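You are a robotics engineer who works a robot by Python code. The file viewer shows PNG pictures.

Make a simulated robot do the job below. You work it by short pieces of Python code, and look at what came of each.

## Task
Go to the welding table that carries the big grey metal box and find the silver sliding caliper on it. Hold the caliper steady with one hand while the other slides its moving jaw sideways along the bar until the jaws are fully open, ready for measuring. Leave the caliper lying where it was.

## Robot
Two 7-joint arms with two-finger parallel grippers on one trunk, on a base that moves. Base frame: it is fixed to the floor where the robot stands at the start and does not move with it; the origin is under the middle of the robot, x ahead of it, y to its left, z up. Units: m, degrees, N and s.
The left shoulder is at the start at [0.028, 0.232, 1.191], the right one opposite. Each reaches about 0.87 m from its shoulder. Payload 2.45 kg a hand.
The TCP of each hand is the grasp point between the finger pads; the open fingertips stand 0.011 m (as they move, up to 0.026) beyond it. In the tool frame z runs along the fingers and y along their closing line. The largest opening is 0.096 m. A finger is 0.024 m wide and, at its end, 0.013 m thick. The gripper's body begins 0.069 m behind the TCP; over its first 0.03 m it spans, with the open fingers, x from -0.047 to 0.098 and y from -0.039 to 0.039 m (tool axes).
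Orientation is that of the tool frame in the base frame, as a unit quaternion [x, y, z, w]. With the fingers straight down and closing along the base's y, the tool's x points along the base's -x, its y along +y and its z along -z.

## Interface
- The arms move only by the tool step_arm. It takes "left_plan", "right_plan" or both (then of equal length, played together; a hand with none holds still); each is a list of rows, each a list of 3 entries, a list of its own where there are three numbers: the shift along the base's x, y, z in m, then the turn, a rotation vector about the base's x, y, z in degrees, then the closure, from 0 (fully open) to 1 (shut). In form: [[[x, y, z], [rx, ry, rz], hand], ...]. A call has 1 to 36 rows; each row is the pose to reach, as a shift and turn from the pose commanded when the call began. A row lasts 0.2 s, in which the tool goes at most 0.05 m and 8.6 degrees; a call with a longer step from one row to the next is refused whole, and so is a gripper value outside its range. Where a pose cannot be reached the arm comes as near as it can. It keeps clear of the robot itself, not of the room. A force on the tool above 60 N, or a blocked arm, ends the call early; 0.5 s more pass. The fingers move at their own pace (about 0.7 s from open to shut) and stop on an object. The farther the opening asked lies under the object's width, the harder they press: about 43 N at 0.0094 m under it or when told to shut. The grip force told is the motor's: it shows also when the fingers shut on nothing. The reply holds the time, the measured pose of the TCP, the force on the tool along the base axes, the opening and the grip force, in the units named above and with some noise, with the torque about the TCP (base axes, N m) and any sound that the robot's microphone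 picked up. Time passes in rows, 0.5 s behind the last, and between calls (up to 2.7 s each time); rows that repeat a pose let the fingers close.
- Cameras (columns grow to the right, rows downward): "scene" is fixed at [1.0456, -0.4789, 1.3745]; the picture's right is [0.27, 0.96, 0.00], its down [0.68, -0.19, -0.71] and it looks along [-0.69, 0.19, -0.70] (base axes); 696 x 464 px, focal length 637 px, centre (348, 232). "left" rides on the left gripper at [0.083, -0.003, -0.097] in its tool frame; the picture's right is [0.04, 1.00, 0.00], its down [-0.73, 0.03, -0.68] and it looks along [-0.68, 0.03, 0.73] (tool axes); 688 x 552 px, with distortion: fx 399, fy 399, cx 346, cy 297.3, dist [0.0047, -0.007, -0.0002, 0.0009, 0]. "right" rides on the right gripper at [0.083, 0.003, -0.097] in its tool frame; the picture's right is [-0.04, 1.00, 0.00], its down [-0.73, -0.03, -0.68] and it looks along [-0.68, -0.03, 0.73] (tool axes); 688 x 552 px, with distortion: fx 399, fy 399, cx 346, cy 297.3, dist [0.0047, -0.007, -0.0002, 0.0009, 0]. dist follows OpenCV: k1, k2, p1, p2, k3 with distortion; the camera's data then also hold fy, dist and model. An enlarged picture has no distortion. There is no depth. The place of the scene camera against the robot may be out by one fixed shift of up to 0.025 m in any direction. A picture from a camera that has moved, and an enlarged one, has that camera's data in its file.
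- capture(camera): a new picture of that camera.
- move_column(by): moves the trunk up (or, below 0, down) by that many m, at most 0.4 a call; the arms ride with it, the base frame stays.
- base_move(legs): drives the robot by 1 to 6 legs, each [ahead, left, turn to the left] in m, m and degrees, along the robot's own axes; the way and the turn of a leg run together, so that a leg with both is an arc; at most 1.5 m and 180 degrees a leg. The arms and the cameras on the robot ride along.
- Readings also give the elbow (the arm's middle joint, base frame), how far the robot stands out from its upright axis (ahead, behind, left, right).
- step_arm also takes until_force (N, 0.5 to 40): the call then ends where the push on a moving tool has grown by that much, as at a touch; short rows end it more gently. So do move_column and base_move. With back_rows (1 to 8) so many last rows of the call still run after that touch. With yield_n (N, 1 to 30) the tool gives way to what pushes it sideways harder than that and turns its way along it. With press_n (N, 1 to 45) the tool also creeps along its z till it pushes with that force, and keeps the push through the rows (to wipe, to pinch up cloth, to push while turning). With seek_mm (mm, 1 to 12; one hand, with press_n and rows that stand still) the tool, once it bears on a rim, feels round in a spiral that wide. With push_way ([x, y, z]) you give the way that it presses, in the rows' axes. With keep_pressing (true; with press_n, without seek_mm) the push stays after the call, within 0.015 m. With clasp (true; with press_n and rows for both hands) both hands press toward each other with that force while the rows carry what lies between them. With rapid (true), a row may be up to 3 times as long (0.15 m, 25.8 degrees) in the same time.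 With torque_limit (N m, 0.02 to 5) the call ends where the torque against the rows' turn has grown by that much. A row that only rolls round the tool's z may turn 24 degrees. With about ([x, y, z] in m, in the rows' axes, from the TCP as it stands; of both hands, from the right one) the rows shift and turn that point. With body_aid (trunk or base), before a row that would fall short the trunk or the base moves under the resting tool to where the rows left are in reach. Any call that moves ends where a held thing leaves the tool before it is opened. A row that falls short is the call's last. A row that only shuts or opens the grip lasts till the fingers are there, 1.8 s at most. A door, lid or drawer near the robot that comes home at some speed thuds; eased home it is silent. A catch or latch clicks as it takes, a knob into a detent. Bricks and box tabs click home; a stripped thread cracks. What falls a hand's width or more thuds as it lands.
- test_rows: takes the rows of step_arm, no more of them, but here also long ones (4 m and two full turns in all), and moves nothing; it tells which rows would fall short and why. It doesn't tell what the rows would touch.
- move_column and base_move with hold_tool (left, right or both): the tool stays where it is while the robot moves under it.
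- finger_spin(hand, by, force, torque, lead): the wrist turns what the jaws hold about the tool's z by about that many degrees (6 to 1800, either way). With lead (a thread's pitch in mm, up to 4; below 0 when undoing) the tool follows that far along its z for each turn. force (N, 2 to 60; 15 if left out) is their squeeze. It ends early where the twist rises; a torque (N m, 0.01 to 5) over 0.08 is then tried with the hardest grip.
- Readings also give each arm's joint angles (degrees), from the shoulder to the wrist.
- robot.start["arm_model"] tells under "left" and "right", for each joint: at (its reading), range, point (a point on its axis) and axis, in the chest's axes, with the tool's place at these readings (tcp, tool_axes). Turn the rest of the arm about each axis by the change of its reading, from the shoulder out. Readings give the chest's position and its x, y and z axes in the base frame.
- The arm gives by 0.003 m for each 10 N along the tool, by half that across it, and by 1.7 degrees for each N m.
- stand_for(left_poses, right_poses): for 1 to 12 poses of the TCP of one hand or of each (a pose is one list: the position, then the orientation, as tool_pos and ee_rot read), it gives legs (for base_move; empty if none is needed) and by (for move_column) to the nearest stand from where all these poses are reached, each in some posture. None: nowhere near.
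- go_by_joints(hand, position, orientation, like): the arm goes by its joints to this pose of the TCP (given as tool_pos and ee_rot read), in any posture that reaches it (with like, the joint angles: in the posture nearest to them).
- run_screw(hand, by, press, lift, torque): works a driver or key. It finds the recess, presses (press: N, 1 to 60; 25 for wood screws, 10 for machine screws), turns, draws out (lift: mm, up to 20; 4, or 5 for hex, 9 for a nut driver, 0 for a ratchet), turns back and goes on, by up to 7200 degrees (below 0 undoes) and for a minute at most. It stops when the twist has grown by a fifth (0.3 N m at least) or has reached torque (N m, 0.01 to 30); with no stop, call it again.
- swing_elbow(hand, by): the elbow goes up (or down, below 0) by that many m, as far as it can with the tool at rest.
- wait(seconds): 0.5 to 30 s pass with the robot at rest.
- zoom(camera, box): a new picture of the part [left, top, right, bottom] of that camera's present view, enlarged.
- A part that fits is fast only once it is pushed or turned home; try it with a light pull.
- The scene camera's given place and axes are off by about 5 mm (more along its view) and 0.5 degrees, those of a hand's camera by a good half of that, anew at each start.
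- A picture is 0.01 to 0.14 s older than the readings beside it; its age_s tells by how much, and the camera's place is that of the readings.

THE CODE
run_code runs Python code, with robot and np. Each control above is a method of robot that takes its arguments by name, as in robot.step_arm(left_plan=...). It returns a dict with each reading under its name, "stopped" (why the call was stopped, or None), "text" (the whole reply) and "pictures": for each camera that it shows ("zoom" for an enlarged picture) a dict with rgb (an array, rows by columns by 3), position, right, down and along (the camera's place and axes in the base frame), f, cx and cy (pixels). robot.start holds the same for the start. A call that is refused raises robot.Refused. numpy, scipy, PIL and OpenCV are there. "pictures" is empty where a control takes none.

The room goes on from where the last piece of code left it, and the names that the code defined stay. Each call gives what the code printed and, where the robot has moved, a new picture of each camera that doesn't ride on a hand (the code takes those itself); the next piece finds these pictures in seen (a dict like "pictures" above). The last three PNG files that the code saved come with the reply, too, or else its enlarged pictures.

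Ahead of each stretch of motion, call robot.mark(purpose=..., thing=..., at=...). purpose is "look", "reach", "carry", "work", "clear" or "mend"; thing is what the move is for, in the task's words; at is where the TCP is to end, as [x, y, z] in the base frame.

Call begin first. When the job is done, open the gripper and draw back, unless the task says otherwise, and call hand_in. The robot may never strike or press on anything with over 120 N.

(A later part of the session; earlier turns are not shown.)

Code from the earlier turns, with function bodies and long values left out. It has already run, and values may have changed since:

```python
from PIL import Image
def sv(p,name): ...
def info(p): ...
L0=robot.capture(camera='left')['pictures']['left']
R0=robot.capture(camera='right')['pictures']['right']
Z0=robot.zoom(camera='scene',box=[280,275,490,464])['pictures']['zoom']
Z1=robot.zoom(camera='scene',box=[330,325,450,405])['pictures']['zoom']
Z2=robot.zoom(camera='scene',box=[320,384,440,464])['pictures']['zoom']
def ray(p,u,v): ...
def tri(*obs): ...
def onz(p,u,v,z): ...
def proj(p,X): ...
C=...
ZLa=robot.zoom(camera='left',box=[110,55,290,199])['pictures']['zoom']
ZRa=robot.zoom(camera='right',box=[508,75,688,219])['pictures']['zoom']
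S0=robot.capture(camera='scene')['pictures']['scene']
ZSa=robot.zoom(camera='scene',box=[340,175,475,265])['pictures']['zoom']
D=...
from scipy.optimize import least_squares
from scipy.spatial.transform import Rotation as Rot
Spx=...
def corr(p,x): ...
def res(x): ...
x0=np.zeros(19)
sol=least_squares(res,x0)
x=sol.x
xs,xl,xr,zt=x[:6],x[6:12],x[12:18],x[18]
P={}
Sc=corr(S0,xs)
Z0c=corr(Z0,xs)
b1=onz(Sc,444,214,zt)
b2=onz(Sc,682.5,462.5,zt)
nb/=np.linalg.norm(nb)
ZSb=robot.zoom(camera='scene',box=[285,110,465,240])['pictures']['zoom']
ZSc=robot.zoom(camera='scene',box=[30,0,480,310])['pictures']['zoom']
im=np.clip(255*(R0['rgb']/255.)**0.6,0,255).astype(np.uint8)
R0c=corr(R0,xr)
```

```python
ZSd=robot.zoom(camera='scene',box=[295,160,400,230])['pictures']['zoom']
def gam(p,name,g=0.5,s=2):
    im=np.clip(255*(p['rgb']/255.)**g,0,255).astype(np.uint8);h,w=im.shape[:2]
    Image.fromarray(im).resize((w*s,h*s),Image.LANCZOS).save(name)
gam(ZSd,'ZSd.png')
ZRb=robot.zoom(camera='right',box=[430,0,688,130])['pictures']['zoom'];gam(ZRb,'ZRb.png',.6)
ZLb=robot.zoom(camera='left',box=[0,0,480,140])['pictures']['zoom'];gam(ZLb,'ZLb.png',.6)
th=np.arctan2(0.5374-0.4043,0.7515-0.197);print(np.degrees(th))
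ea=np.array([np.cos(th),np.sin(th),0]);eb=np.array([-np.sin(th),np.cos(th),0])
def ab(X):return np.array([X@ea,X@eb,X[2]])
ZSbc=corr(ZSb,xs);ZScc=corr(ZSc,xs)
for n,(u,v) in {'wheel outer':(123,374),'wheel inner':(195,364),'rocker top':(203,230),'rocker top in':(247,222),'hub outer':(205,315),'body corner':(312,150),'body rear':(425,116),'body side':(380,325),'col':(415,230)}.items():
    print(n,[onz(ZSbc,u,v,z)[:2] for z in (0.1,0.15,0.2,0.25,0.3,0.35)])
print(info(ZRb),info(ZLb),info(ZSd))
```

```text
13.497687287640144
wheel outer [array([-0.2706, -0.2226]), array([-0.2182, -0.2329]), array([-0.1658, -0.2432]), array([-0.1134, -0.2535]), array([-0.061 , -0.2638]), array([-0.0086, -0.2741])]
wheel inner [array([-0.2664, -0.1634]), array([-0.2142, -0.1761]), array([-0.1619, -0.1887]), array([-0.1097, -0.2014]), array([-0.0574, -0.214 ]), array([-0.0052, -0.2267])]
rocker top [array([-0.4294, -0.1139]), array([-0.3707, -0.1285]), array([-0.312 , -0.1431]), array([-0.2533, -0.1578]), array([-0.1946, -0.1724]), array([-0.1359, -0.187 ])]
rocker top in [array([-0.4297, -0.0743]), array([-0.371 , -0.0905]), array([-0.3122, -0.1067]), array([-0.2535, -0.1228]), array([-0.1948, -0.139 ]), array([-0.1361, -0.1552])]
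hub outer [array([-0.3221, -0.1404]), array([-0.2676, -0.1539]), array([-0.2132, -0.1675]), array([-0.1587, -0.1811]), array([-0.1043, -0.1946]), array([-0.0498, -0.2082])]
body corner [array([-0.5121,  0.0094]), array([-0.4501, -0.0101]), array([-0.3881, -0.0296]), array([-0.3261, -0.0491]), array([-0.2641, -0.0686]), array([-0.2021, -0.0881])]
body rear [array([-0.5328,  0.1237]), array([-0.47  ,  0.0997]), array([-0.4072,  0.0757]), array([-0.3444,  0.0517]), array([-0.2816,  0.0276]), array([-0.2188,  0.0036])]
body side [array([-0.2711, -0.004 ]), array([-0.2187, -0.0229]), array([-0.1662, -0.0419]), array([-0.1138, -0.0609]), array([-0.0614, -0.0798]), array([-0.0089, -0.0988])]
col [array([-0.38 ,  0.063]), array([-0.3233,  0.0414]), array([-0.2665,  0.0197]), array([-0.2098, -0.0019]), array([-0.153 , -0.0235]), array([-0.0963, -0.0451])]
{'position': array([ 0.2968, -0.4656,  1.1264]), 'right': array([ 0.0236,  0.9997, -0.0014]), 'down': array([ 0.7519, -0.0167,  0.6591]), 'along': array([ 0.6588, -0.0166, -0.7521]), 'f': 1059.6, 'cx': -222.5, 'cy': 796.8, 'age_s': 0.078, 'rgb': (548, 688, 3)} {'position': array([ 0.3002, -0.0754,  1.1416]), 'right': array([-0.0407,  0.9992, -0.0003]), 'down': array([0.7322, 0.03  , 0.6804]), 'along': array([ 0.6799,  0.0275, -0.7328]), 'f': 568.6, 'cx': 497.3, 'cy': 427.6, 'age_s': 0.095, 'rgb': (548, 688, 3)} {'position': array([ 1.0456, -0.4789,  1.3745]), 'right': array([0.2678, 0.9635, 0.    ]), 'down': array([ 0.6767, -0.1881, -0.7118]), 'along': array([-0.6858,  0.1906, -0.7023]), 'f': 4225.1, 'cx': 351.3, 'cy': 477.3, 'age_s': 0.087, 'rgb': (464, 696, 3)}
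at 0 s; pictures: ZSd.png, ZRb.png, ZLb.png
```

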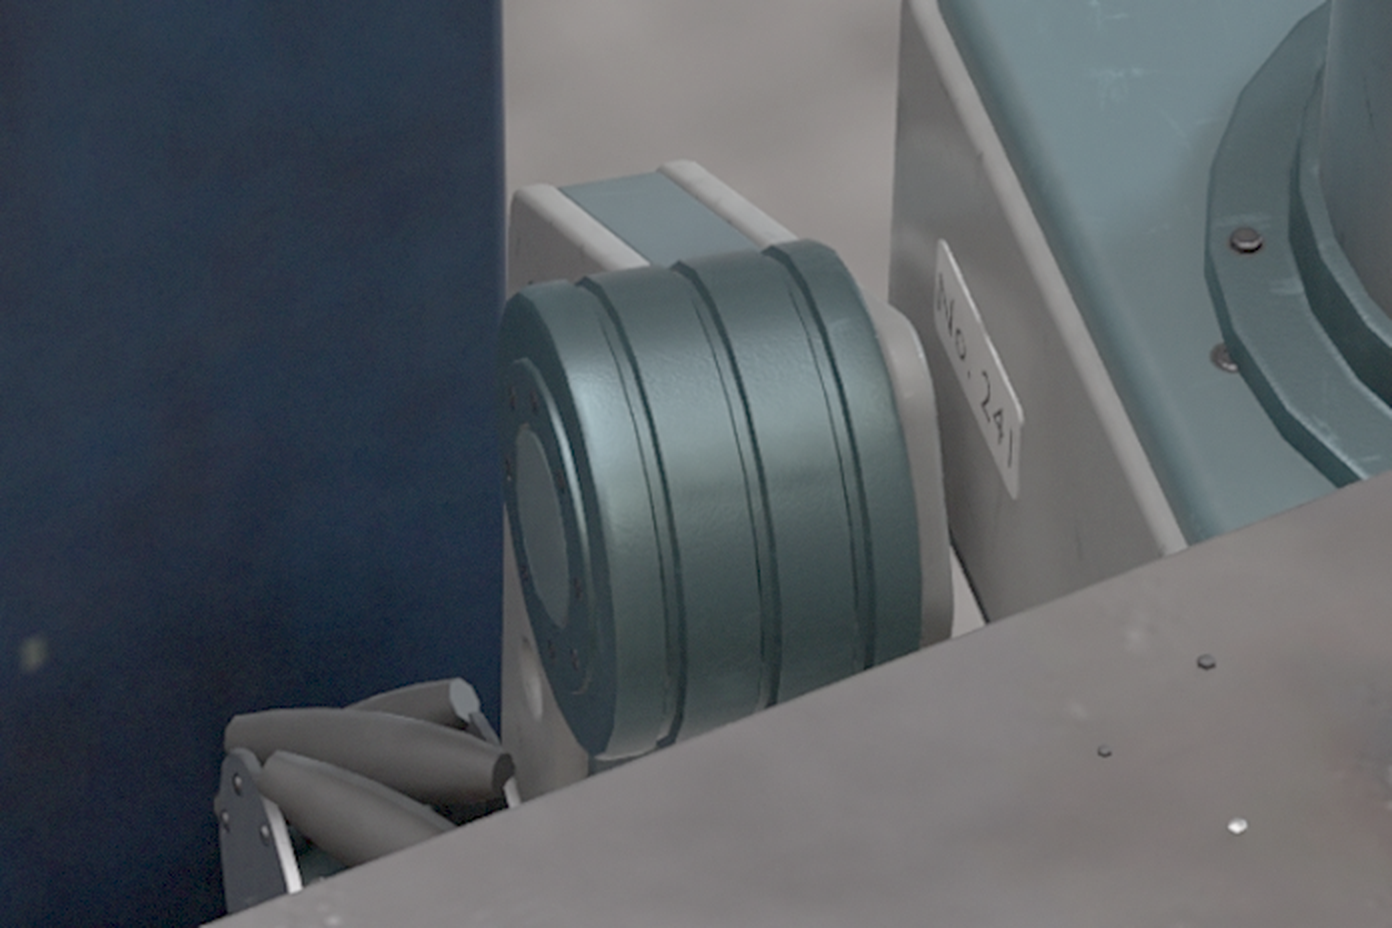

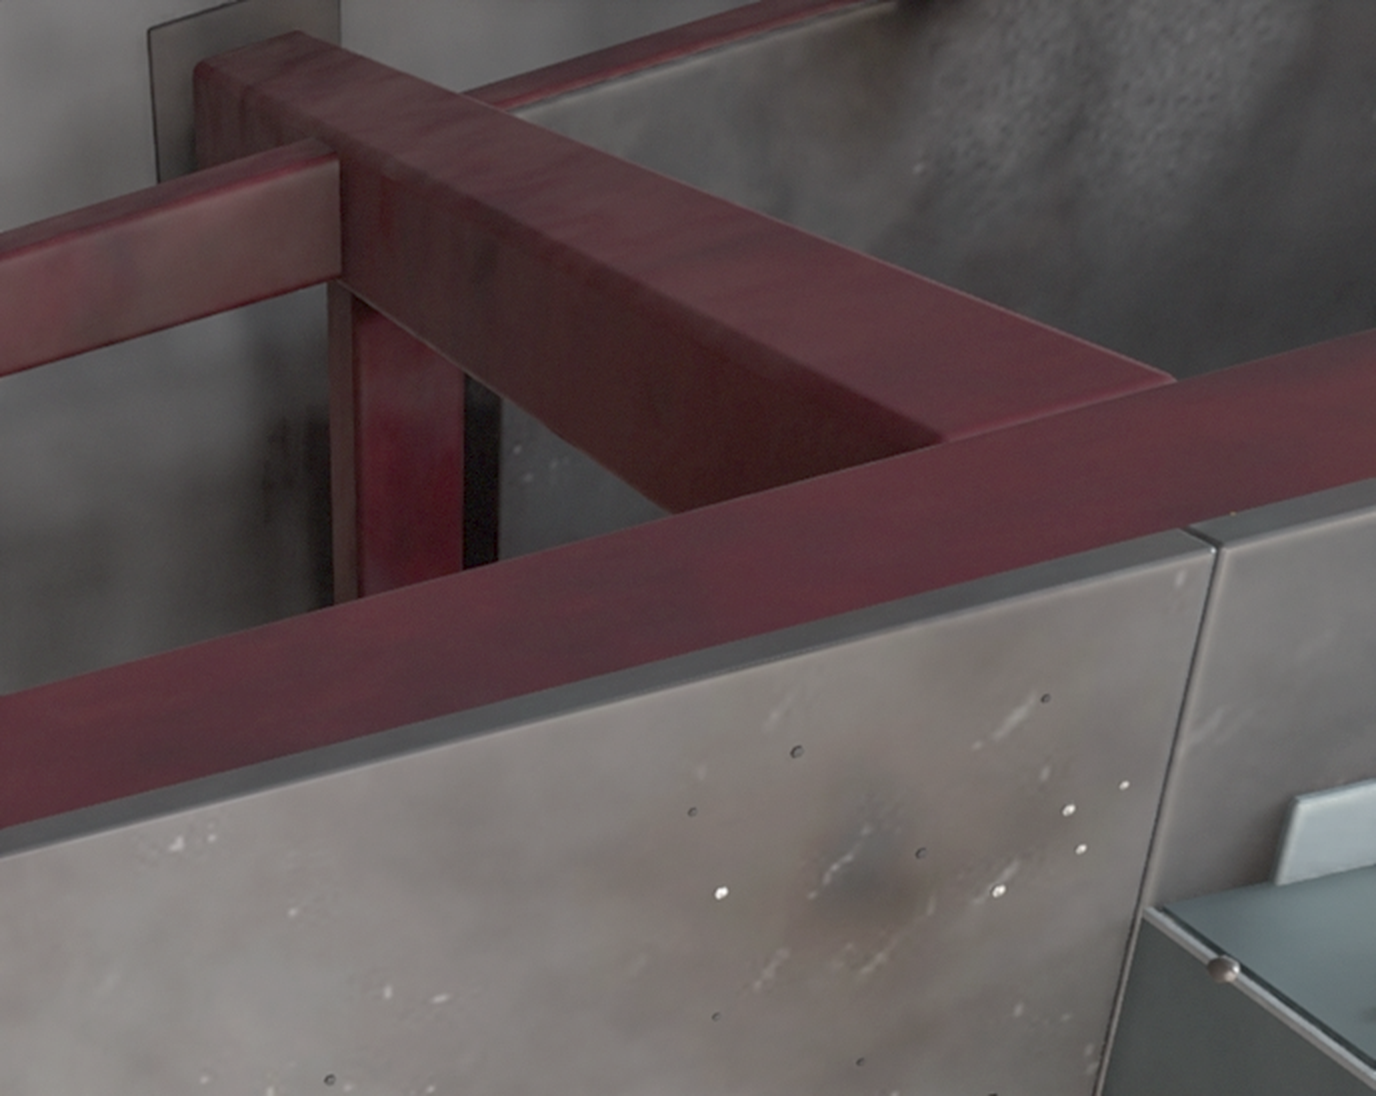

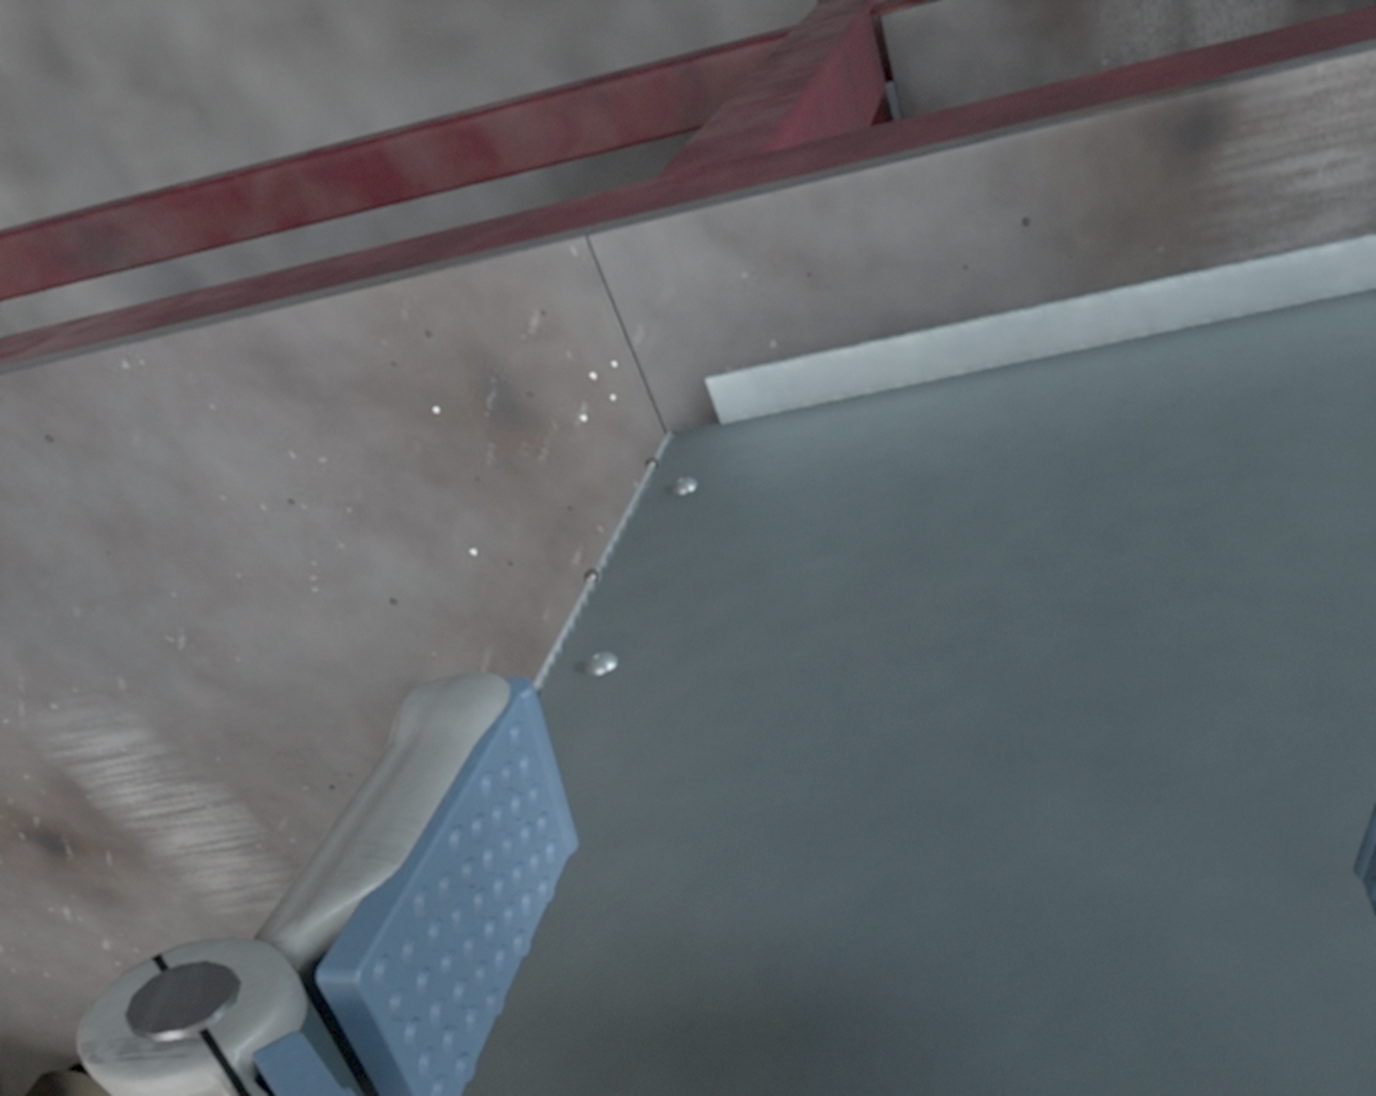

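```python
ZSe=robot.zoom(camera='scene',box=[70,205,220,305])['pictures']['zoom'];gam(ZSe,'ZSe.png',.5)
ZSf=robot.zoom(camera='scene',box=[50,45,200,145])['pictures']['zoom'];gam(ZSf,'ZSf.png',.5)
ZSg=robot.zoom(camera='scene',box=[240,0,390,100])['pictures']['zoom'];gam(ZSg,'ZSg.png',.5)
ZRbc=corr(ZRb,xr);ZLbc=corr(ZLb,xl)
print('leg foot',ab(onz(ZRbc,200/2,62/2,0.008)),ab(onz(ZRbc,300/2,31/2,0.008)),'pad',ab(onz(ZRbc,149/2,29/2,0.008)))
def ona(p,u,v,a):
    o,d=ray(p,u,v);return o+d*(a-o@ea)/(d@ea)
for a in (0.355,0.365,0.375):print('stretcher',ab(ona(ZRbc,338/2,155/2,a)),ab(ona(ZRbc,315/2,139/2,a)),ab(ona(ZRbc,942/2,441/2,a)))
head=(P['hc1']+P['hc2'])/2;tail=(onz(Z0c,346,37,0.761)+onz(Z0c,377,37,0.761))/2
u_=tail-head;u_[2]=0;print(np.linalg.norm(u_));u_/=np.linalg.norm(u_);t_=np.cross([0,0,1],u_);print(head,tail,u_,np.degrees(np.arctan2(u_[1],u_[0])))
def st(X):return np.array([(X-head)@u_,(X-head)@t_,X[2]-zt])*1000
for k in P:print(k,st(P[k]).round(1))
Z1c=corr(Z1,xs);Z2c=corr(Z2,xs)
print('screw',st(onz(Z1c,440,213,zt+.005)),st(onz(Z1c,440,247,zt+.005)),'wheel',st(onz(Z1c,241,145,zt+.0085)),st(onz(Z1c,291,145,zt+.0085)),'jawroot',st(onz(Z1c,269,266,zt+.0057)),'fixroot',st(onz(Z2c,331,337,zt+.0057)),st(onz(Z2c,425,355,zt+.0052)),'stop',st(onz(Z0c,361,45,zt+.007)))
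def Rtool(xdir,tilt):
    xd=np.array(xdir,float);xd[2]=0;xd/=np.linalg.norm(xd);c,s=np.cos(np.radians(tilt)),np.sin(np.radians(tilt))
    z=np.array([0,0,-1.])*c-xd*s;xx=xd*c+np.array([0,0,-1.])*s
    return Rot.from_matrix(np.c_[xx,np.cross(z,xx),z])
RL=Rtool(u_,12);RR=Rtool(-u_,5)
pR=head+u_*.031;pR[2]=zt+.028
pL=head+u_*.126+t_*.003;pL[2]=zt+.029
pose=lambda p,R:list(map(float,p))+list(map(float,R.as_quat()))
r=robot.stand_for(left_poses=[pose(pL,RL),pose(pL+u_*.08,RL)],right_poses=[pose(pR,RR)]);print(r['text'])
```

```text
leg foot [ 0.3547 -0.2856  0.008 ] [ 0.3546 -0.2438  0.008 ] pad [ 0.3375 -0.3058  0.008 ]
stretcher [ 0.355  -0.2932  0.2532] [ 0.355  -0.2919  0.2184] [ 0.355  -0.282   0.6536]
stretcher [ 0.365  -0.2801  0.2033] [ 0.365  -0.2788  0.1665] [ 0.365  -0.2683  0.6266]
stretcher [ 0.375  -0.2671  0.1533] [ 0.375  -0.2656  0.1145] [ 0.375  -0.2546  0.5995]
0.21325242416233103
[ 0.78   -0.3693  0.7611] [ 0.5793 -0.2971  0.761 ] [-0.9409  0.3387  0.    ] 160.2033392384963
fjtip [13.7 47.6  5.7]
fjtip2 [ 9.  45.7  5.8]
sfj [  8.  -24.1   5.3]
hc1 [-0.1  7.8  6.1]
hc2 [ 0.1 -7.8  5.9]
mjtip [82.4 47.5  5.6]
smj [ 86.6 -24.9   5.1]
sp1 [146.1  37.4   0.5]
sp2 [156.8  30.4   0.4]
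wheel [122.5  14.3   9.4]
s1 [129.  -11.3   8.5]
s2 [ 82.8 -11.4   9.1]
s3 [82.4 11.4  8.6]
screw [111.5646 -19.7975   5.    ] [103.9308 -19.8685   5.    ] wheel [121.9168  18.9398   8.5   ] [122.626    9.2931   8.5   ] jawroot [96.8858 12.3807  5.7   ] fixroot [13.6745  8.1853  5.7   ] [11.8106 -8.1377  5.2   ] stop [207.087    0.1391   7.    ]
legs: [[0.15, -0.3, 0.0], [0.0, 0.0, 15.0]]
by: -0.2
at 0 s; pictures: scene, ZSe.png, ZSf.png, ZSg.png
```

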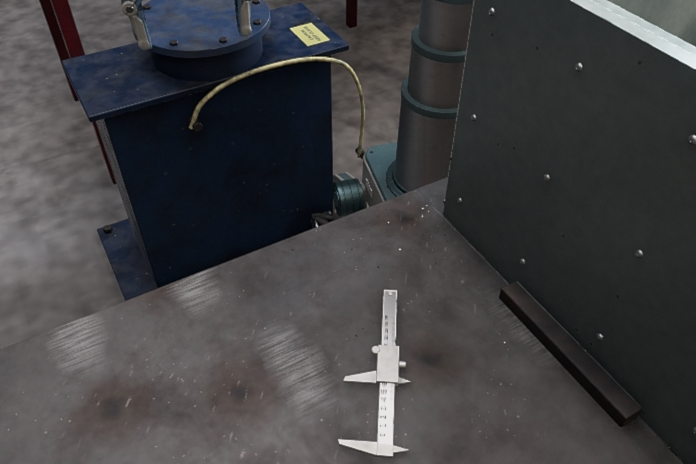

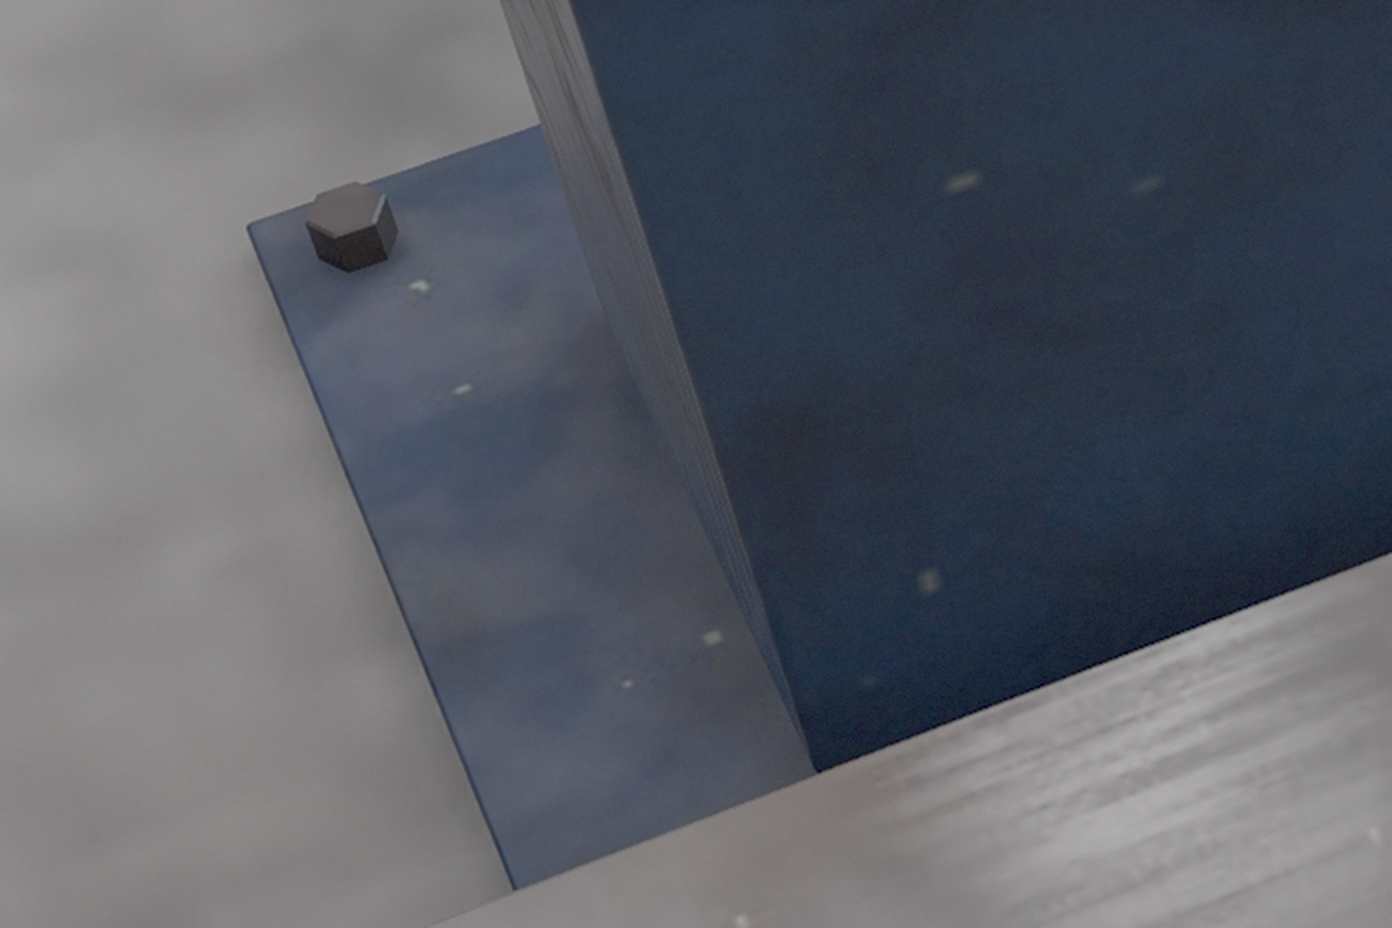

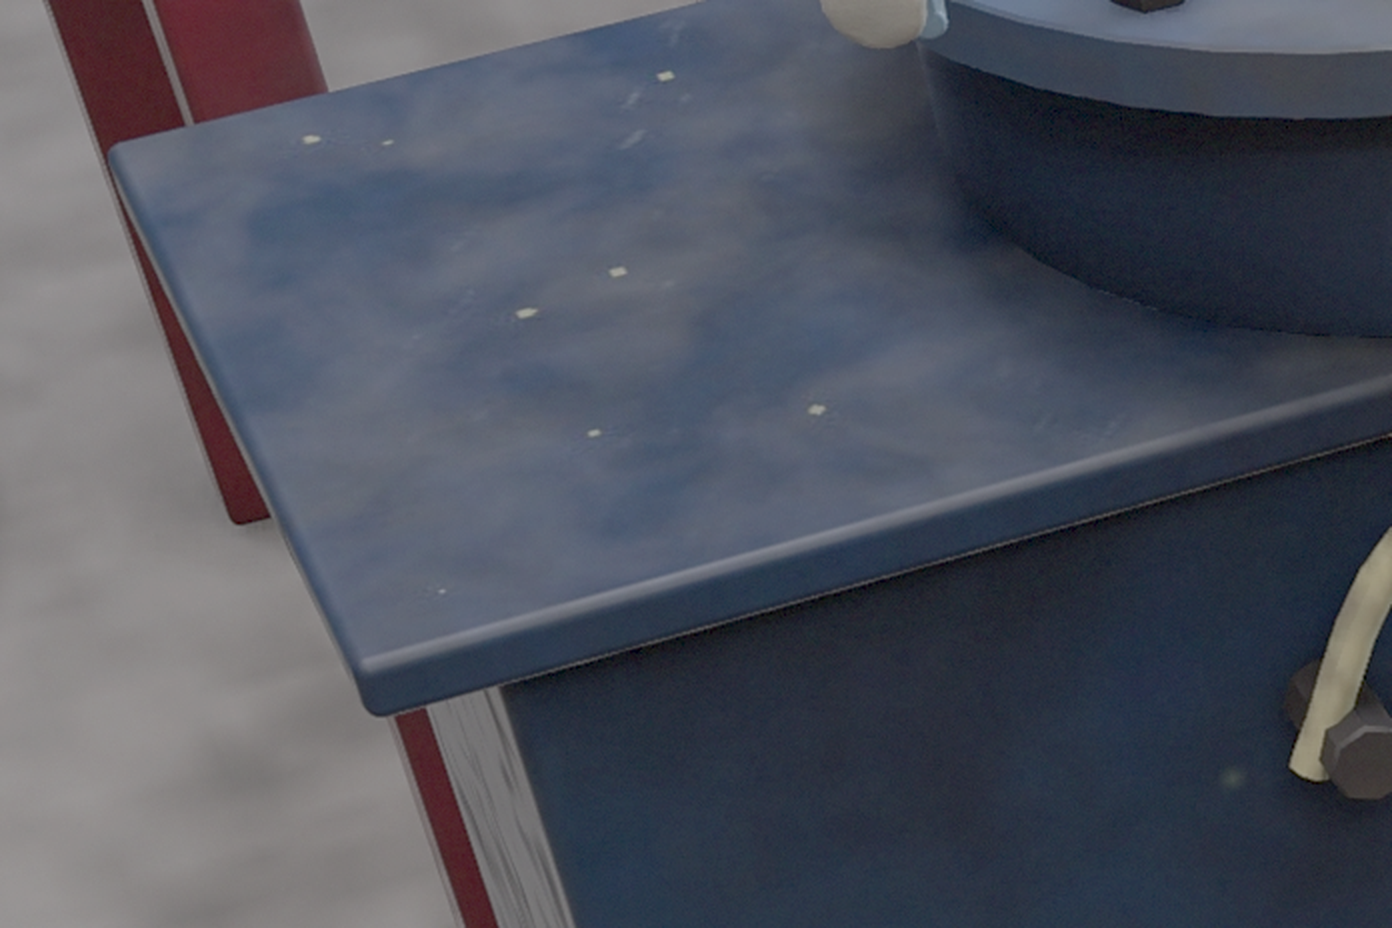

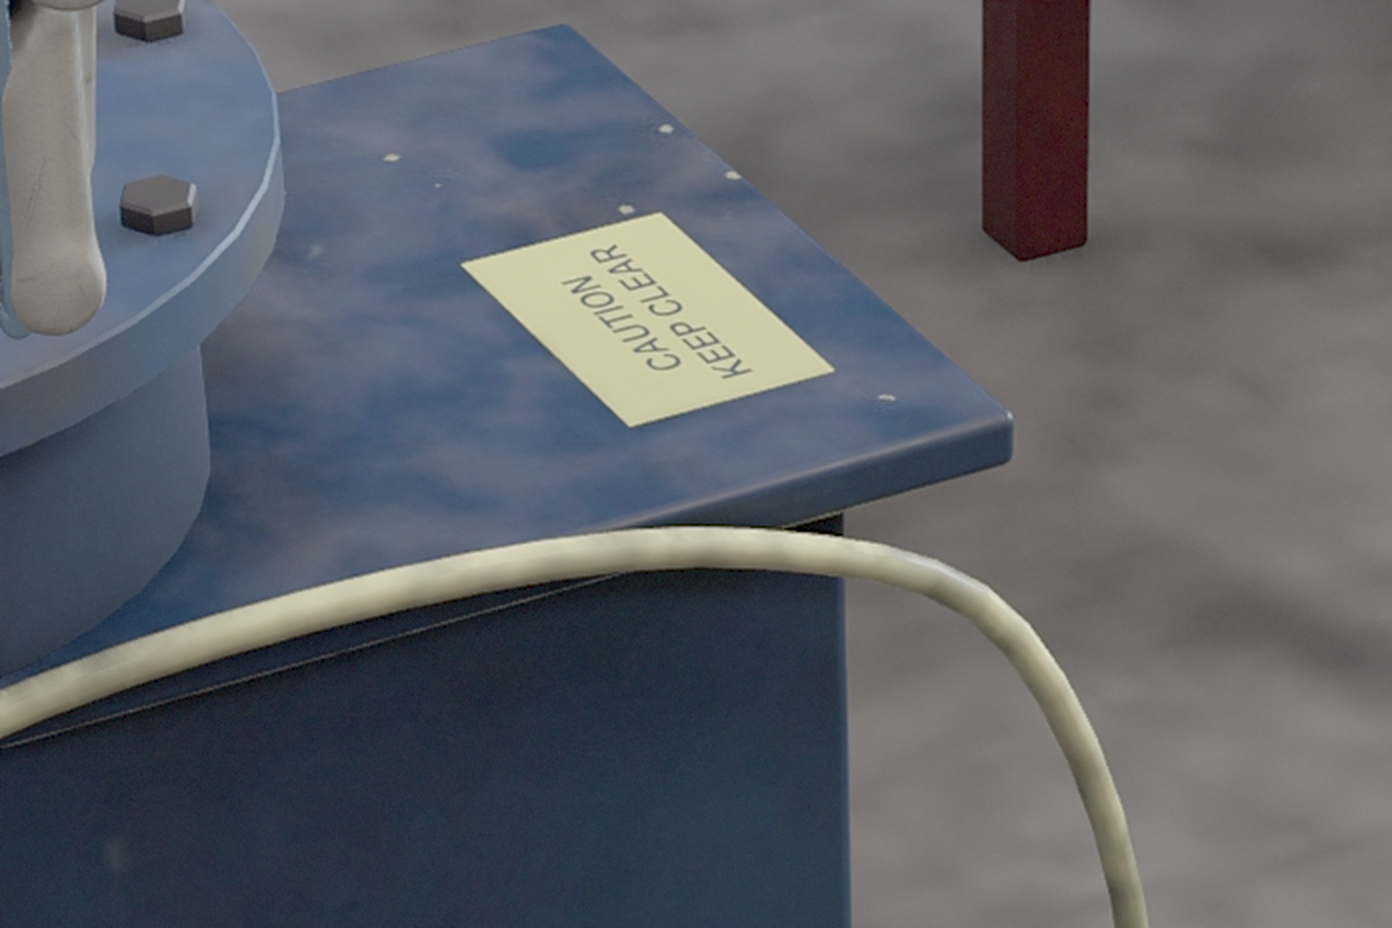

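```python
ZSec=corr(ZSe,xs);ZSfc=corr(ZSf,xs);ZSgc=corr(ZSg,xs)
for zp in (0.012,0.02):
    print('plate',ab(onz(ZSec,248/2,227/2,zp)),ab(onz(ZSec,516/2,888/2,zp)),'bolt',ab(onz(ZSec,355/2,243/2,zp)),'body rear',ab(onz(ZSec,640/2,400/2,zp)),'front',ab(onz(ZSec,818/2,770/2,zp)))
for z in (.58,.6,.62):
    print(z,[ab(onz(p,u/2,v/2,z))[:2] for p,u,v in[(ZSfc,110,148),(ZSfc,365,668),(ZSgc,1012,414),(ZSgc,565,22)]])
for a in(-.34,-.32):print(a,ab(ona(ZSec,572/2,0,a)),ab(ona(ZSgc,848/2,800/2,a)))
for z in (0.78,0.5):
  for X in (0.62,0.66,0.70,0.75,0.8,0.85):
    r=robot.stand_for(right_poses=[[X,-0.232,z,0,1,0,0]]);print(z,X,r['text'].replace('\n',' '))
r=robot.test_rows(right_plan=[[[0.33,0.2,-0.24],[0,0,0],0]]);print(r['text']);print(r.keys())
r=robot.test_rows(right_plan=[[[0.1,0.1,-0.1],[0,0,0],0]]);print(r['text'])
```

```text
plate [-0.6589 -0.7112  0.012 ] [-0.3424 -0.7092  0.012 ] bolt [-0.6345 -0.6827  0.012 ] body rear [-0.5199 -0.6218  0.012 ] front [-0.3434 -0.6185  0.012 ]
plate [-0.6496 -0.7113  0.02  ] [-0.335  -0.7093  0.02  ] bolt [-0.6254 -0.6829  0.02  ] body rear [-0.5114 -0.6223  0.02  ] front [-0.336  -0.6191  0.02  ]
0.58 [array([-0.6189, -0.6469]), array([-0.3512, -0.644 ]), array([-0.354 , -0.0093]), array([-0.6219, -0.0108])]
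0.6 [array([-0.5798, -0.6487]), array([-0.319 , -0.6458]), array([-0.3216, -0.0273]), array([-0.5827, -0.0288])]
0.62 [array([-0.5407, -0.6504]), array([-0.2867, -0.6476]), array([-0.2893, -0.0454]), array([-0.5435, -0.0468])]
-0.34 [-0.34   -0.618   0.3242] [-0.34   -0.0682  0.4872]
-0.32 [-0.32   -0.6195  0.3408] [-0.32   -0.0786  0.5012]
0.78 0.62 legs: [] by: -0.3
0.78 0.66 legs: [[0.0, 0.0, 15.0]] by: -0.2
0.78 0.7 legs: [[0.075, 0.0, 0.0], [0.0, 0.0, 15.0]] by: -0.1
0.78 0.75 legs: [[0.075, 0.0, 0.0], [0.0, 0.0, 15.0]] by: -0.3
0.78 0.8 legs: [[0.075, 0.0, 0.0], [0.0, 0.0, 15.0]] by: -0.3
0.78 0.85 legs: [[0.375, -0.525, 0.0], [0.0, 0.0, 60.0]] by: 0.0
0.5 0.62 legs: [] by: -0.3
0.5 0.66 legs: [[0.0, 0.0, 15.0]] by: -0.3
0.5 0.7 legs: [[0.075, 0.0, 0.0], [0.0, 0.0, 15.0]] by: -0.3
0.5 0.75 legs: [[0.075, 0.0, 0.0], [0.0, 0.0, 15.0]] by: -0.3
0.5 0.8 legs: [[0.075, 0.0, 0.0], [0.0, 0.0, 15.0]] by: -0.3
0.5 0.85 legs: [[0.375, -0.525, 0.0], [0.0, 0.0, 60.0]] by: -0.2
right hand would fall short: row 1 (row 1: the arm is stretched; short by 0.057 m and 0.0 degrees; the last pose is in reach with the trunk moved by -0.15 m; with body_aid the robot looks for a place from which the rows are in reach)
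dict_keys(['stopped', 'text', 'right hand would fall short', 'pictures'])
every row is in reach
at 0 s; pictures: scene
```

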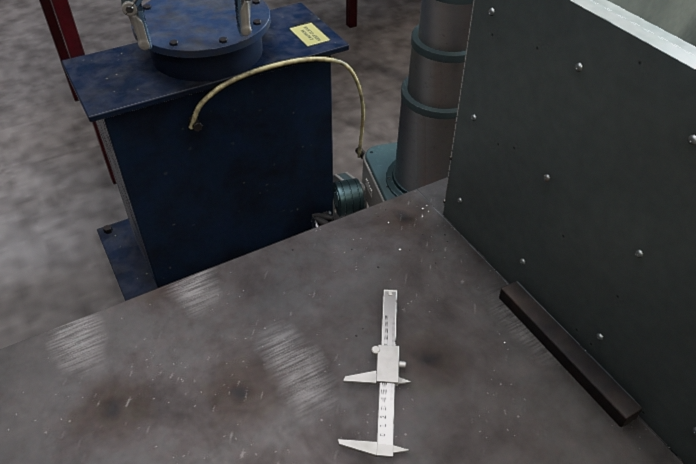

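```python
import time
pr0=np.array(robot.start['right_tool_pos']);pl0=np.array(robot.start['left_tool_pos'])
t0=time.time()
for z in (0.78,0.6):
  for X in (0.66,0.68,0.70,0.72,0.74,0.76,0.78,0.8,0.82):
    r=robot.test_rows(right_plan=[[list(np.array([X,-0.232,z])-pr0),[0,0,0],0]]);print(z,X,r['text'][50:200])
print(time.time()-t0)
```

```text
0.78 0.66 
0.78 0.68  is stretched; short by 0.025 m and 0.0 degrees; the last pose is in reach with the trunk moved by -0.05 m; with body_aid the robot looks for a place 
0.78 0.7  is stretched; short by 0.05 m and 0.0 degrees; the last pose is in reach with the trunk moved by -0.1 m; with body_aid the robot looks for a place fr
0.78 0.72  is stretched; short by 0.073 m and 0.0 degrees; the last pose is in reach with the trunk moved by -0.2 m; with body_aid the robot looks for a place f
0.78 0.74  is stretched; short by 0.096 m and 0.0 degrees; the last pose is in reach with the trunk moved by -0.25 m; with body_aid the robot looks for a place 
0.78 0.76  is stretched; short by 0.118 m and 0.0 degrees; the last pose is in reach with the trunk moved by -0.3 m; with body_aid the robot looks for a place f
0.78 0.78  is stretched; short by 0.141 m and 0.0 degrees; no clear posture reaches the last pose from here; it does with the base 0.1 m ahead and 0.0 to the le
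0.78 0.8  is stretched; short by 0.162 m and 0.0 degrees; no clear posture reaches the last pose from here; it does with the base 0.1 m ahead and 0.0 to the le
0.78 0.82  is stretched; short by 0.184 m and 0.0 degrees; no clear posture reaches the last pose from here; it does with the base 0.2 m ahead and 0.0 to the le
0.6 0.66  is stretched; short by 0.097 m and 0.0 degrees; the last pose is in reach with the trunk moved by -0.2 m; with body_aid the robot looks for a place f
0.6 0.68  is stretched; short by 0.118 m and 0.0 degrees; the last pose is in reach with the trunk moved by -0.25 m; with body_aid the robot looks for a place 
0.6 0.7  is stretched; short by 0.139 m and 0.0 degrees; the last pose is in reach with the trunk moved by -0.3 m; with body_aid the robot looks for a place f
0.6 0.72  is stretched; short by 0.158 m and 0.0 degrees; the last pose is in reach with the trunk moved by -0.3 m; with body_aid the robot looks for a place f
0.6 0.74  is stretched; short by 0.179 m and 0.0 degrees; the last pose is in reach with the trunk moved by -0.35 m; with body_aid the robot looks for a place 
0.6 0.76  is stretched; short by 0.198 m and 0.0 degrees; the last pose is in reach with the trunk moved by -0.3 m; with body_aid the robot looks for a place f
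0.6 0.78  is stretched; short by 0.219 m and 0.0 degrees; the last pose is in reach with the trunk moved by -0.35 m; with body_aid the robot looks for a place 
0.6 0.8  is stretched; short by 0.237 m and 0.0 degrees; no clear posture reaches the last pose from here; it does with the base 0.1 m ahead and 0.0 to the le
0.6 0.82  is stretched; short by 0.258 m and 0.0 degrees; no clear posture reaches the last pose from here; it does with the base 0.1 m ahead and 0.0 to the le
21.4428973197937
at 0 s; pictures: scene
```

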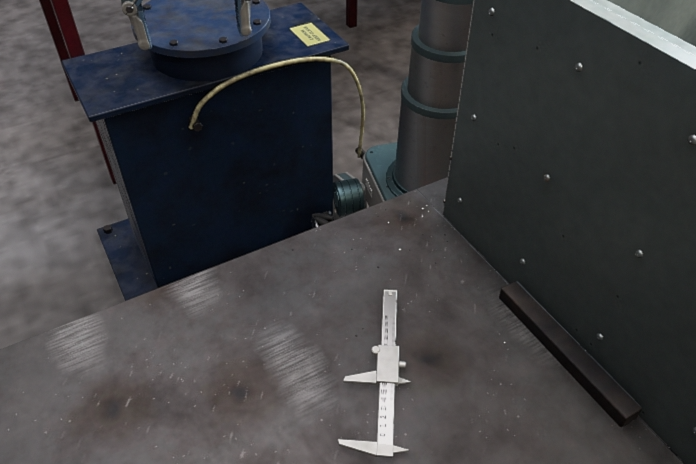

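```python
AM=robot.start['arm_model']
def fk(side,q,T):
    m=AM[side];Rm=np.eye(3);tt=np.zeros(3);pts=[];axs=[]
    for i in range(7):
        p=np.array(m['point'][i]);a=np.array(m['axis'][i]);a=a/np.linalg.norm(a)
        pts.append(Rm@p+tt);axs.append(Rm@a)
        an=np.radians(q[i]-m['at'][i]);K=np.array([[0,-a[2],a[1]],[a[2],0,-a[0]],[-a[1],a[0],0]])
        Ri=np.eye(3)+np.sin(an)*K+(1-np.cos(an))*K@K
        tt=tt+Rm@(p-Ri@p);Rm=Rm@Ri
    tcp=Rm@np.array(m['tcp'])+tt;Rt=Rm@np.array(m['tool_axes']).T
    Rc,pc=T
    return (Rc@np.array(pts).T).T+pc,Rc@tcp+pc,Rc@Rt,(Rc@np.array(axs).T).T
def chestT(r):return np.array(r['chest axes']).T,np.array(r['chest position'])
T0=chestT(robot.start)
for s in('left','right'):
    pts,tcp,Rt,_=fk(s,robot.start[s+'_joint angles'],T0)
    print(s,np.array(robot.start[s+'_tool_pos'])-tcp,np.array(robot.start[s+'_elbow'])-pts[3],(Rot.from_quat(robot.start[s+'_ee_rot'])*Rot.from_matrix(Rt).inv()).as_rotvec(degrees=True),pts[1])
def cal(s,t,z):
    p=head+u_*s/1000+t_*t/1000;p[2]=zt+z/1000;return p
def standT(a0,b0,dl):
    return Rot.from_euler('z',np.degrees(th)+dl,degrees=True),a0*ea+b0*eb
Rl0=Rot.from_quat(robot.start['left_ee_rot']);Rr0=Rot.from_quat(robot.start['right_ee_rot'])
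Rb,pb=standT(0.08,-0.42,3)
def emu(p,R,p0,R0,g,up=0):
    return [list(Rb.inv().apply(p-pb)-p0+[0,0,up]),list((Rb.inv()*R*R0.inv()).as_rotvec(degrees=True)),g]
for tl,tr in[(0,0),(6,0),(12,0),(18,0),(25,0)]:
    RL=Rtool(u_,tl);RR=Rtool(-u_,tr)
    lp=[[[0,0,0],[0,0,0],.5],emu(cal(210,3,30),RL,pl0,Rl0,.5),emu(cal(131,3,30),RL,pl0,Rl0,.5)]
    rp=[emu(cal(28,0,27),RR,pr0,Rr0,.7)]*3
    r=robot.test_rows(left_plan=lp,right_plan=rp);print(tl,tr,r['text'])
```

```text
left [ 0.0181  0.014  -0.0057] [ 0.0002  0.0024 -0.0033] [-0.6554  0.9528 -0.2058] [0.0281 0.2316 1.1908]
right [0.0177 0.0132 0.0013] [-0.0019 -0.0024  0.0011] [-0.6521  1.0585 -0.1186] [ 0.0282 -0.2332  1.1908]
0 0 every row is in reach
6 0 every row is in reach
12 0 every row is in reach
18 0 every row is in reach
25 0 every row is in reach
at 0 s; pictures: scene
```

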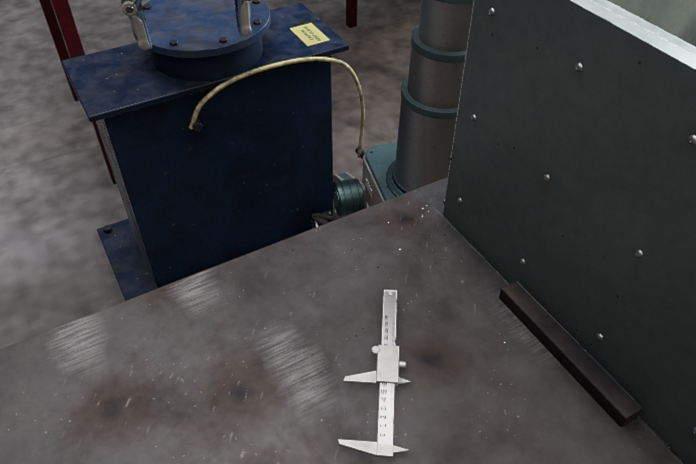

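```python
for sL in (120,100,60,30):
    RL=Rtool(u_,0);RR=Rtool(-u_,0)
    lp=[[[0,0,0],[0,0,0],.5],emu(cal(210,3,30),RL,pl0,Rl0,.5),emu(cal(sL,3,30),RL,pl0,Rl0,.5)]
    rp=[emu(cal(28,0,27),RR,pr0,Rr0,.7)]*3
    r=robot.test_rows(left_plan=lp,right_plan=rp);print(sL,r['text'])
# right hand back to back / side by side with the resting left hand
for d in (0.16,0.14,0.12,0.10):
    rp=[[list(pl0+[0.2,-0.2,0]-pr0),[0,0,170],.7],[list(pl0+[0.2,0,0]-pr0),[0,0,179],.7],[list(pl0+[d,0,0]-pr0),[0,0,179],.7]]
    r=robot.test_rows(right_plan=rp);print(d,r['text'])
```

```text
120 every row is in reach
100 left hand would fall short: row 3 (row 3: the arm would meet the other arm; short by 0.006 m and 0.0 degrees; another posture of the arm reaches the last pose; with body_aid the robot looks for a place from which the rows are in reach)
60 left hand would fall short: row 3 (row 3: the arm would meet the other arm; short by 0.046 m and 0.0 degrees; another posture of the arm reaches the last pose; with body_aid the robot looks for a place from which the rows are in reach)
30 left hand would fall short: row 3 (row 3: the arm would meet the other arm; short by 0.076 m and 0.0 degrees; the last pose is in reach with the trunk moved by -0.05 m; with body_aid the robot looks for a place from which the rows are in reach)
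0.16 every row is in reach
0.14 every row is in reach
0.12 every row is in reach
0.1 every row is in reach
at 0 s; pictures: scene
```

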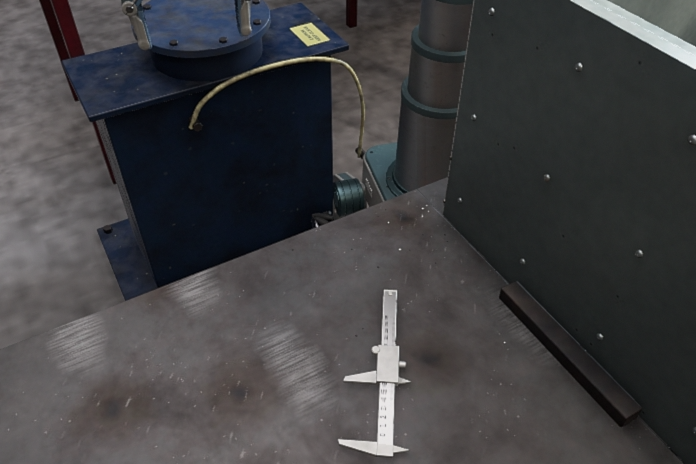

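```python
def Tstand(a0,b0,dl,by=0):
    Rb,pb=standT(a0,b0,dl);Rm=Rb.as_matrix()
    return Rm@T0[0],Rm@(T0[1]+np.array([-0.18*by,0,by]))+pb
def swivel(pts,side):
    S,E,W=pts[1],pts[3],pts[5];n=W-S;n/=np.linalg.norm(n)
    out=np.cross([0,0,1],n);out/=np.linalg.norm(out);up=np.cross(n,out)
    if side=='right':out=-out
    return np.degrees(np.arctan2((E-S)@up,(E-S)@out))
def ik(side,T,p,R,sw,q0):
    rg=np.array(AM[side]['range']);Rm=R.as_matrix()
    def f(q):
        pts,tcp,Rt,_=fk(side,q,T)
        return np.r_[(tcp-p)*1000,Rot.from_matrix(Rt@Rm.T).as_rotvec(degrees=True)*3,(swivel(pts,side)-sw)*.1]
    s=least_squares(f,np.clip(q0,rg[:,0]+1.1,rg[:,1]-1.1),bounds=(rg[:,0]+1,rg[:,1]-1),max_nfev=60)
    return s.x,np.linalg.norm(s.fun[:6])
BA,BB,BZ=0.409,-0.284,1.116
def dbox(X):
    X=np.atleast_2d(X);d=np.c_[BA-X@ea,BB-X@eb,X[:,2]-BZ]
    return np.where((d<0).all(1),d.max(1),np.linalg.norm(np.maximum(d,0),axis=1))
seg=lambda a,b:np.linspace(a,b,15)
HB=np.array([[x,y,z] for x in np.linspace(-.047,.11,8) for y in(-.04,0,.04) for z in(-.069,-.1,-.13)])
def clear(side,q,T):
    pts,tcp,Rt,_=fk(side,q,T)
    return dict(up=dbox(seg(pts[1],pts[3])).min()-.046,fore=dbox(np.r_[seg(pts[3],pts[4]),seg(pts[4],pts[5])]).min()-.042,hand=dbox(HB@Rt.T+tcp).min())
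ql0=np.array(robot.start['left_joint angles']);qr0=np.array(robot.start['right_joint angles'])
for b0,dl,by in[(-.42,3,-.0),(-.5,3,-.1),(-.6,3,-.2)]:
    T=Tstand(.025,b0,dl,by)
    q,e=ik('right',T,cal(28,0,27),Rtool(-u_,0),0,np.array([70,10,-60,30,130,-80,-100.]));print(b0,dl,by,'R',q.round(0),round(e,2))
    for sw in(75,60,45,0,-60,-75,-90,-100):
        out=[]
        for s in(131,209):
            q,e=ik('left',T,cal(s,3,30),Rtool(u_,10),sw,np.array([70+sw*.5,10,-80-sw*.8,80,-88-sw*.8,90,0.]))
            pts=fk('left',q,T)[0]
            out.append(f"{q.round(0)} e{e:.1f} sw{swivel(pts,'left'):.0f} el{ab(pts[3]).round(2)} "+' '.join(f'{k}{v:.3f}' for k,v in clear('left',q,T).items()))
        print('  ',sw,out[0]);print('      ',out[1])
```

```text
-0.42 3 -0.0 R [  74.   14.  -93.   47.   82.  -73. -109.] 0.0
   75 [  98.  -14. -146.   64.  -56.   36. -154.] e0.0 sw55 el[ 0.37 -0.27  1.2 ] up0.044 fore0.007 hand0.082
       [ 105.   -8. -146.   87.  -77.   28. -130.] e0.0 sw56 el[ 0.38 -0.23  1.24] up0.081 fore-0.009 hand0.040
   60 [  98.  -14. -146.   64.  -56.   36. -154.] e0.0 sw55 el[ 0.37 -0.27  1.2 ] up0.044 fore0.007 hand0.082
       [ 105.   -8. -146.   87.  -77.   28. -130.] e0.0 sw56 el[ 0.38 -0.23  1.24] up0.081 fore-0.009 hand0.040
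   45 [  95.  -10. -138.   64.  -68.   41. -150.] e0.0 sw45 el[ 0.38 -0.25  1.18] up0.027 fore-0.014 hand0.082
       [ 100.   -2. -139.   87.  -86.   36. -128.] e0.0 sw45 el[ 0.38 -0.2   1.22] up0.058 fore-0.032 hand0.040
   0 [  75.    1. -100.   64. -107.   65. -148.] e0.0 sw0 el[ 0.37 -0.2   1.08] up-0.006 fore-0.064 hand0.082
       [  75.   13. -102.   87. -114.   67. -135.] e0.0 sw-0 el[ 0.36 -0.12  1.08] up0.001 fore-0.060 hand0.040
   -60 [  47.   -7.  -49.   64. -153.   89. -169.] e0.0 sw-60 el[ 0.29 -0.24  0.96] up0.068 fore-0.007 hand0.082
       [  37.    3.  -50.   87. -154.   98. -164.] e0.0 sw-60 el[ 0.25 -0.18  0.92] up0.110 fore-0.004 hand0.040
   -75 [ 41. -13. -37.  64.  14. -92.   3.] e0.0 sw-75 el[ 0.27 -0.27  0.95] up0.090 fore0.020 hand0.082
       [  30.   -4.  -39.   87.   14. -101.    5.] e0.0 sw-75 el[ 0.22 -0.22  0.9 ] up0.140 fore0.020 hand0.040
   -90 [ 37. -19. -25.  64.   1. -93.  -5.] e0.0 sw-90 el[ 0.25 -0.3   0.95] up0.110 fore0.048 hand0.082
       [  24.  -13.  -28.   87.    1. -103.   -5.] e0.0 sw-90 el[ 0.2  -0.27  0.89] up0.167 fore0.043 hand0.040
   -100 [ 36. -22. -21.  64.  -4. -93.  -8.] e0.0 sw-96 el[ 0.25 -0.32  0.95] up0.119 fore0.058 hand0.082
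       [  22.  -19.  -21.   87.   -8. -102.  -13.] e0.0 sw-100 el[ 0.18 -0.3   0.9 ] up0.183 fore0.056 hand0.040
-0.5 3 -0.1 R [ 83.  10. -93.  57.  85. -82. -97.] 0.0
   75 [ 117.   -3. -146.   88.  -54.   32. -154.] e0.0 sw60 el[ 0.38 -0.28  1.21] up0.054 fore0.019 hand0.082
       [ 121.    5. -146.  107.  -76.   29. -134.] e0.0 sw57 el[ 0.37 -0.23  1.24] up0.080 fore-0.010 hand0.040
   60 [ 117.   -3. -146.   88.  -54.   32. -154.] e0.0 sw60 el[ 0.38 -0.28  1.21] up0.054 fore0.019 hand0.082
       [ 121.    5. -146.  107.  -76.   29. -134.] e0.0 sw57 el[ 0.37 -0.23  1.24] up0.080 fore-0.010 hand0.040
   45 [ 111.    5. -135.   88.  -71.   42. -145.] e0.0 sw45 el[ 0.39 -0.24  1.18] up0.020 fore-0.021 hand0.082
       [ 115.   13. -137.  107.  -85.   39. -131.] e0.0 sw45 el[ 0.38 -0.19  1.2 ] up0.048 fore-0.040 hand0.040
   0 [  83.   18.  -95.   88. -104.   74. -144.] e0.0 sw0 el[ 0.39 -0.17  1.04] up-0.023 fore-0.078 hand0.082
       [  82.   29.  -96.  107. -108.   75. -136.] e0.0 sw0 el[ 0.36 -0.11  1.04] up0.001 fore-0.062 hand0.040
   -60 [  46.    3.  -42.   88. -148.  108. -169.] e0.0 sw-60 el[ 0.32 -0.26  0.86] up0.048 fore-0.009 hand0.082
       [  39.   12.  -42.  107. -145.  114. -163.] e0.0 sw-57 el[ 0.28 -0.2   0.83] up0.084 fore-0.009 hand0.040
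   -75 [  41.   -5.  -31.   88.   17. -113.    1.] e0.0 sw-75 el[ 0.29 -0.3   0.84] up0.071 fore0.029 hand0.082
       [  39.   12.  -41.  107.   35. -114.   17.] e0.1 sw-58 el[ 0.28 -0.2   0.83] up0.084 fore-0.008 hand0.040
   -90 [  39.   -9.  -26.   88.   11. -114.   -4.] e0.2 sw-81 el[ 0.28 -0.32  0.84] up0.084 fore0.046 hand0.082
       [  39.   12.  -41.  107.   35. -114.   17.] e0.2 sw-58 el[ 0.28 -0.2   0.83] up0.084 fore-0.008 hand0.040
   -100 [  38.   -9.  -26.   88.   11. -114.   -4.] e0.4 sw-82 el[ 0.28 -0.32  0.84] up0.085 fore0.047 hand0.082
       [  39.   12.  -41.  107.   35. -114.   17.] e0.3 sw-58 el[ 0.28 -0.2   0.83] up0.084 fore-0.008 hand0.039
-0.6 3 -0.2 R [ 92.  -3. -90.  49.  90. -90. -92.] 0.0
   75 [ 132.   15. -146.  102.  -53.   39. -162.] e0.0 sw56 el[ 0.35 -0.28  1.19] up0.046 fore0.004 hand0.082
       [ 136.   26. -146.  118.  -69.   39. -150.] e0.1 sw49 el[ 0.31 -0.22  1.19] up0.074 fore-0.025 hand0.040
   60 [ 132.   15. -146.  102.  -53.   39. -162.] e0.0 sw56 el[ 0.35 -0.28  1.19] up0.046 fore0.004 hand0.082
       [ 136.   26. -146.  118.  -69.   39. -150.] e0.0 sw49 el[ 0.31 -0.22  1.19] up0.074 fore-0.025 hand0.040
   45 [ 126.   21. -137.  102.  -65.   46. -155.] e0.0 sw45 el[ 0.35 -0.25  1.16] up0.022 fore-0.031 hand0.082
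       [ 134.   29. -143.  118.  -72.   42. -148.] e0.0 sw45 el[ 0.32 -0.2   1.18] up0.066 fore-0.028 hand0.040
   0 [  92.   35.  -90.  102.  -95.   81. -148.] e0.0 sw0 el[ 0.37 -0.18  0.99] up-0.004 fore-0.068 hand0.082
       [  92.   46.  -90.  118.  -96.   82. -144.] e0.0 sw0 el[ 0.32 -0.12  0.99] up0.040 fore-0.046 hand0.040
   -60 [  58.   22.  -44.  102. -124.  114. -160.] e0.1 sw-43 el[ 0.35 -0.24  0.83] up0.009 fore-0.039 hand0.082
       [  54.   34.  -43.  118. -115.  114. -153.] e0.1 sw-38 el[ 0.32 -0.18  0.83] up0.047 fore-0.034 hand0.040
   -75 [  58.   22.  -44.  102.   56. -114.   20.] e0.2 sw-43 el[ 0.35 -0.24  0.83] up0.009 fore-0.039 hand0.082
       [  54.   34.  -43.  118.   64. -114.   27.] e0.2 sw-38 el[ 0.32 -0.18  0.83] up0.047 fore-0.034 hand0.040
   -90 [  58.   22.  -44.  102.   56. -114.   20.] e0.2 sw-43 el[ 0.35 -0.24  0.83] up0.009 fore-0.039 hand0.082
       [  54.   34.  -43.  118.   64. -114.   27.] e0.2 sw-38 el[ 0.32 -0.18  0.83] up0.047 fore-0.034 hand0.039
   -100 [  58.   22.  -44.  102.   56. -114.   20.] e0.3 sw-43 el[ 0.35 -0.24  0.83] up0.009 fore-0.039 hand0.082
       [  54.   34.  -43.  118.   64. -114.   27.] e0.3 sw-38 el[ 0.32 -0.18  0.83] up0.047 fore-0.034 hand0.039
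at 0 s; pictures: none, as the robot has not moved
```

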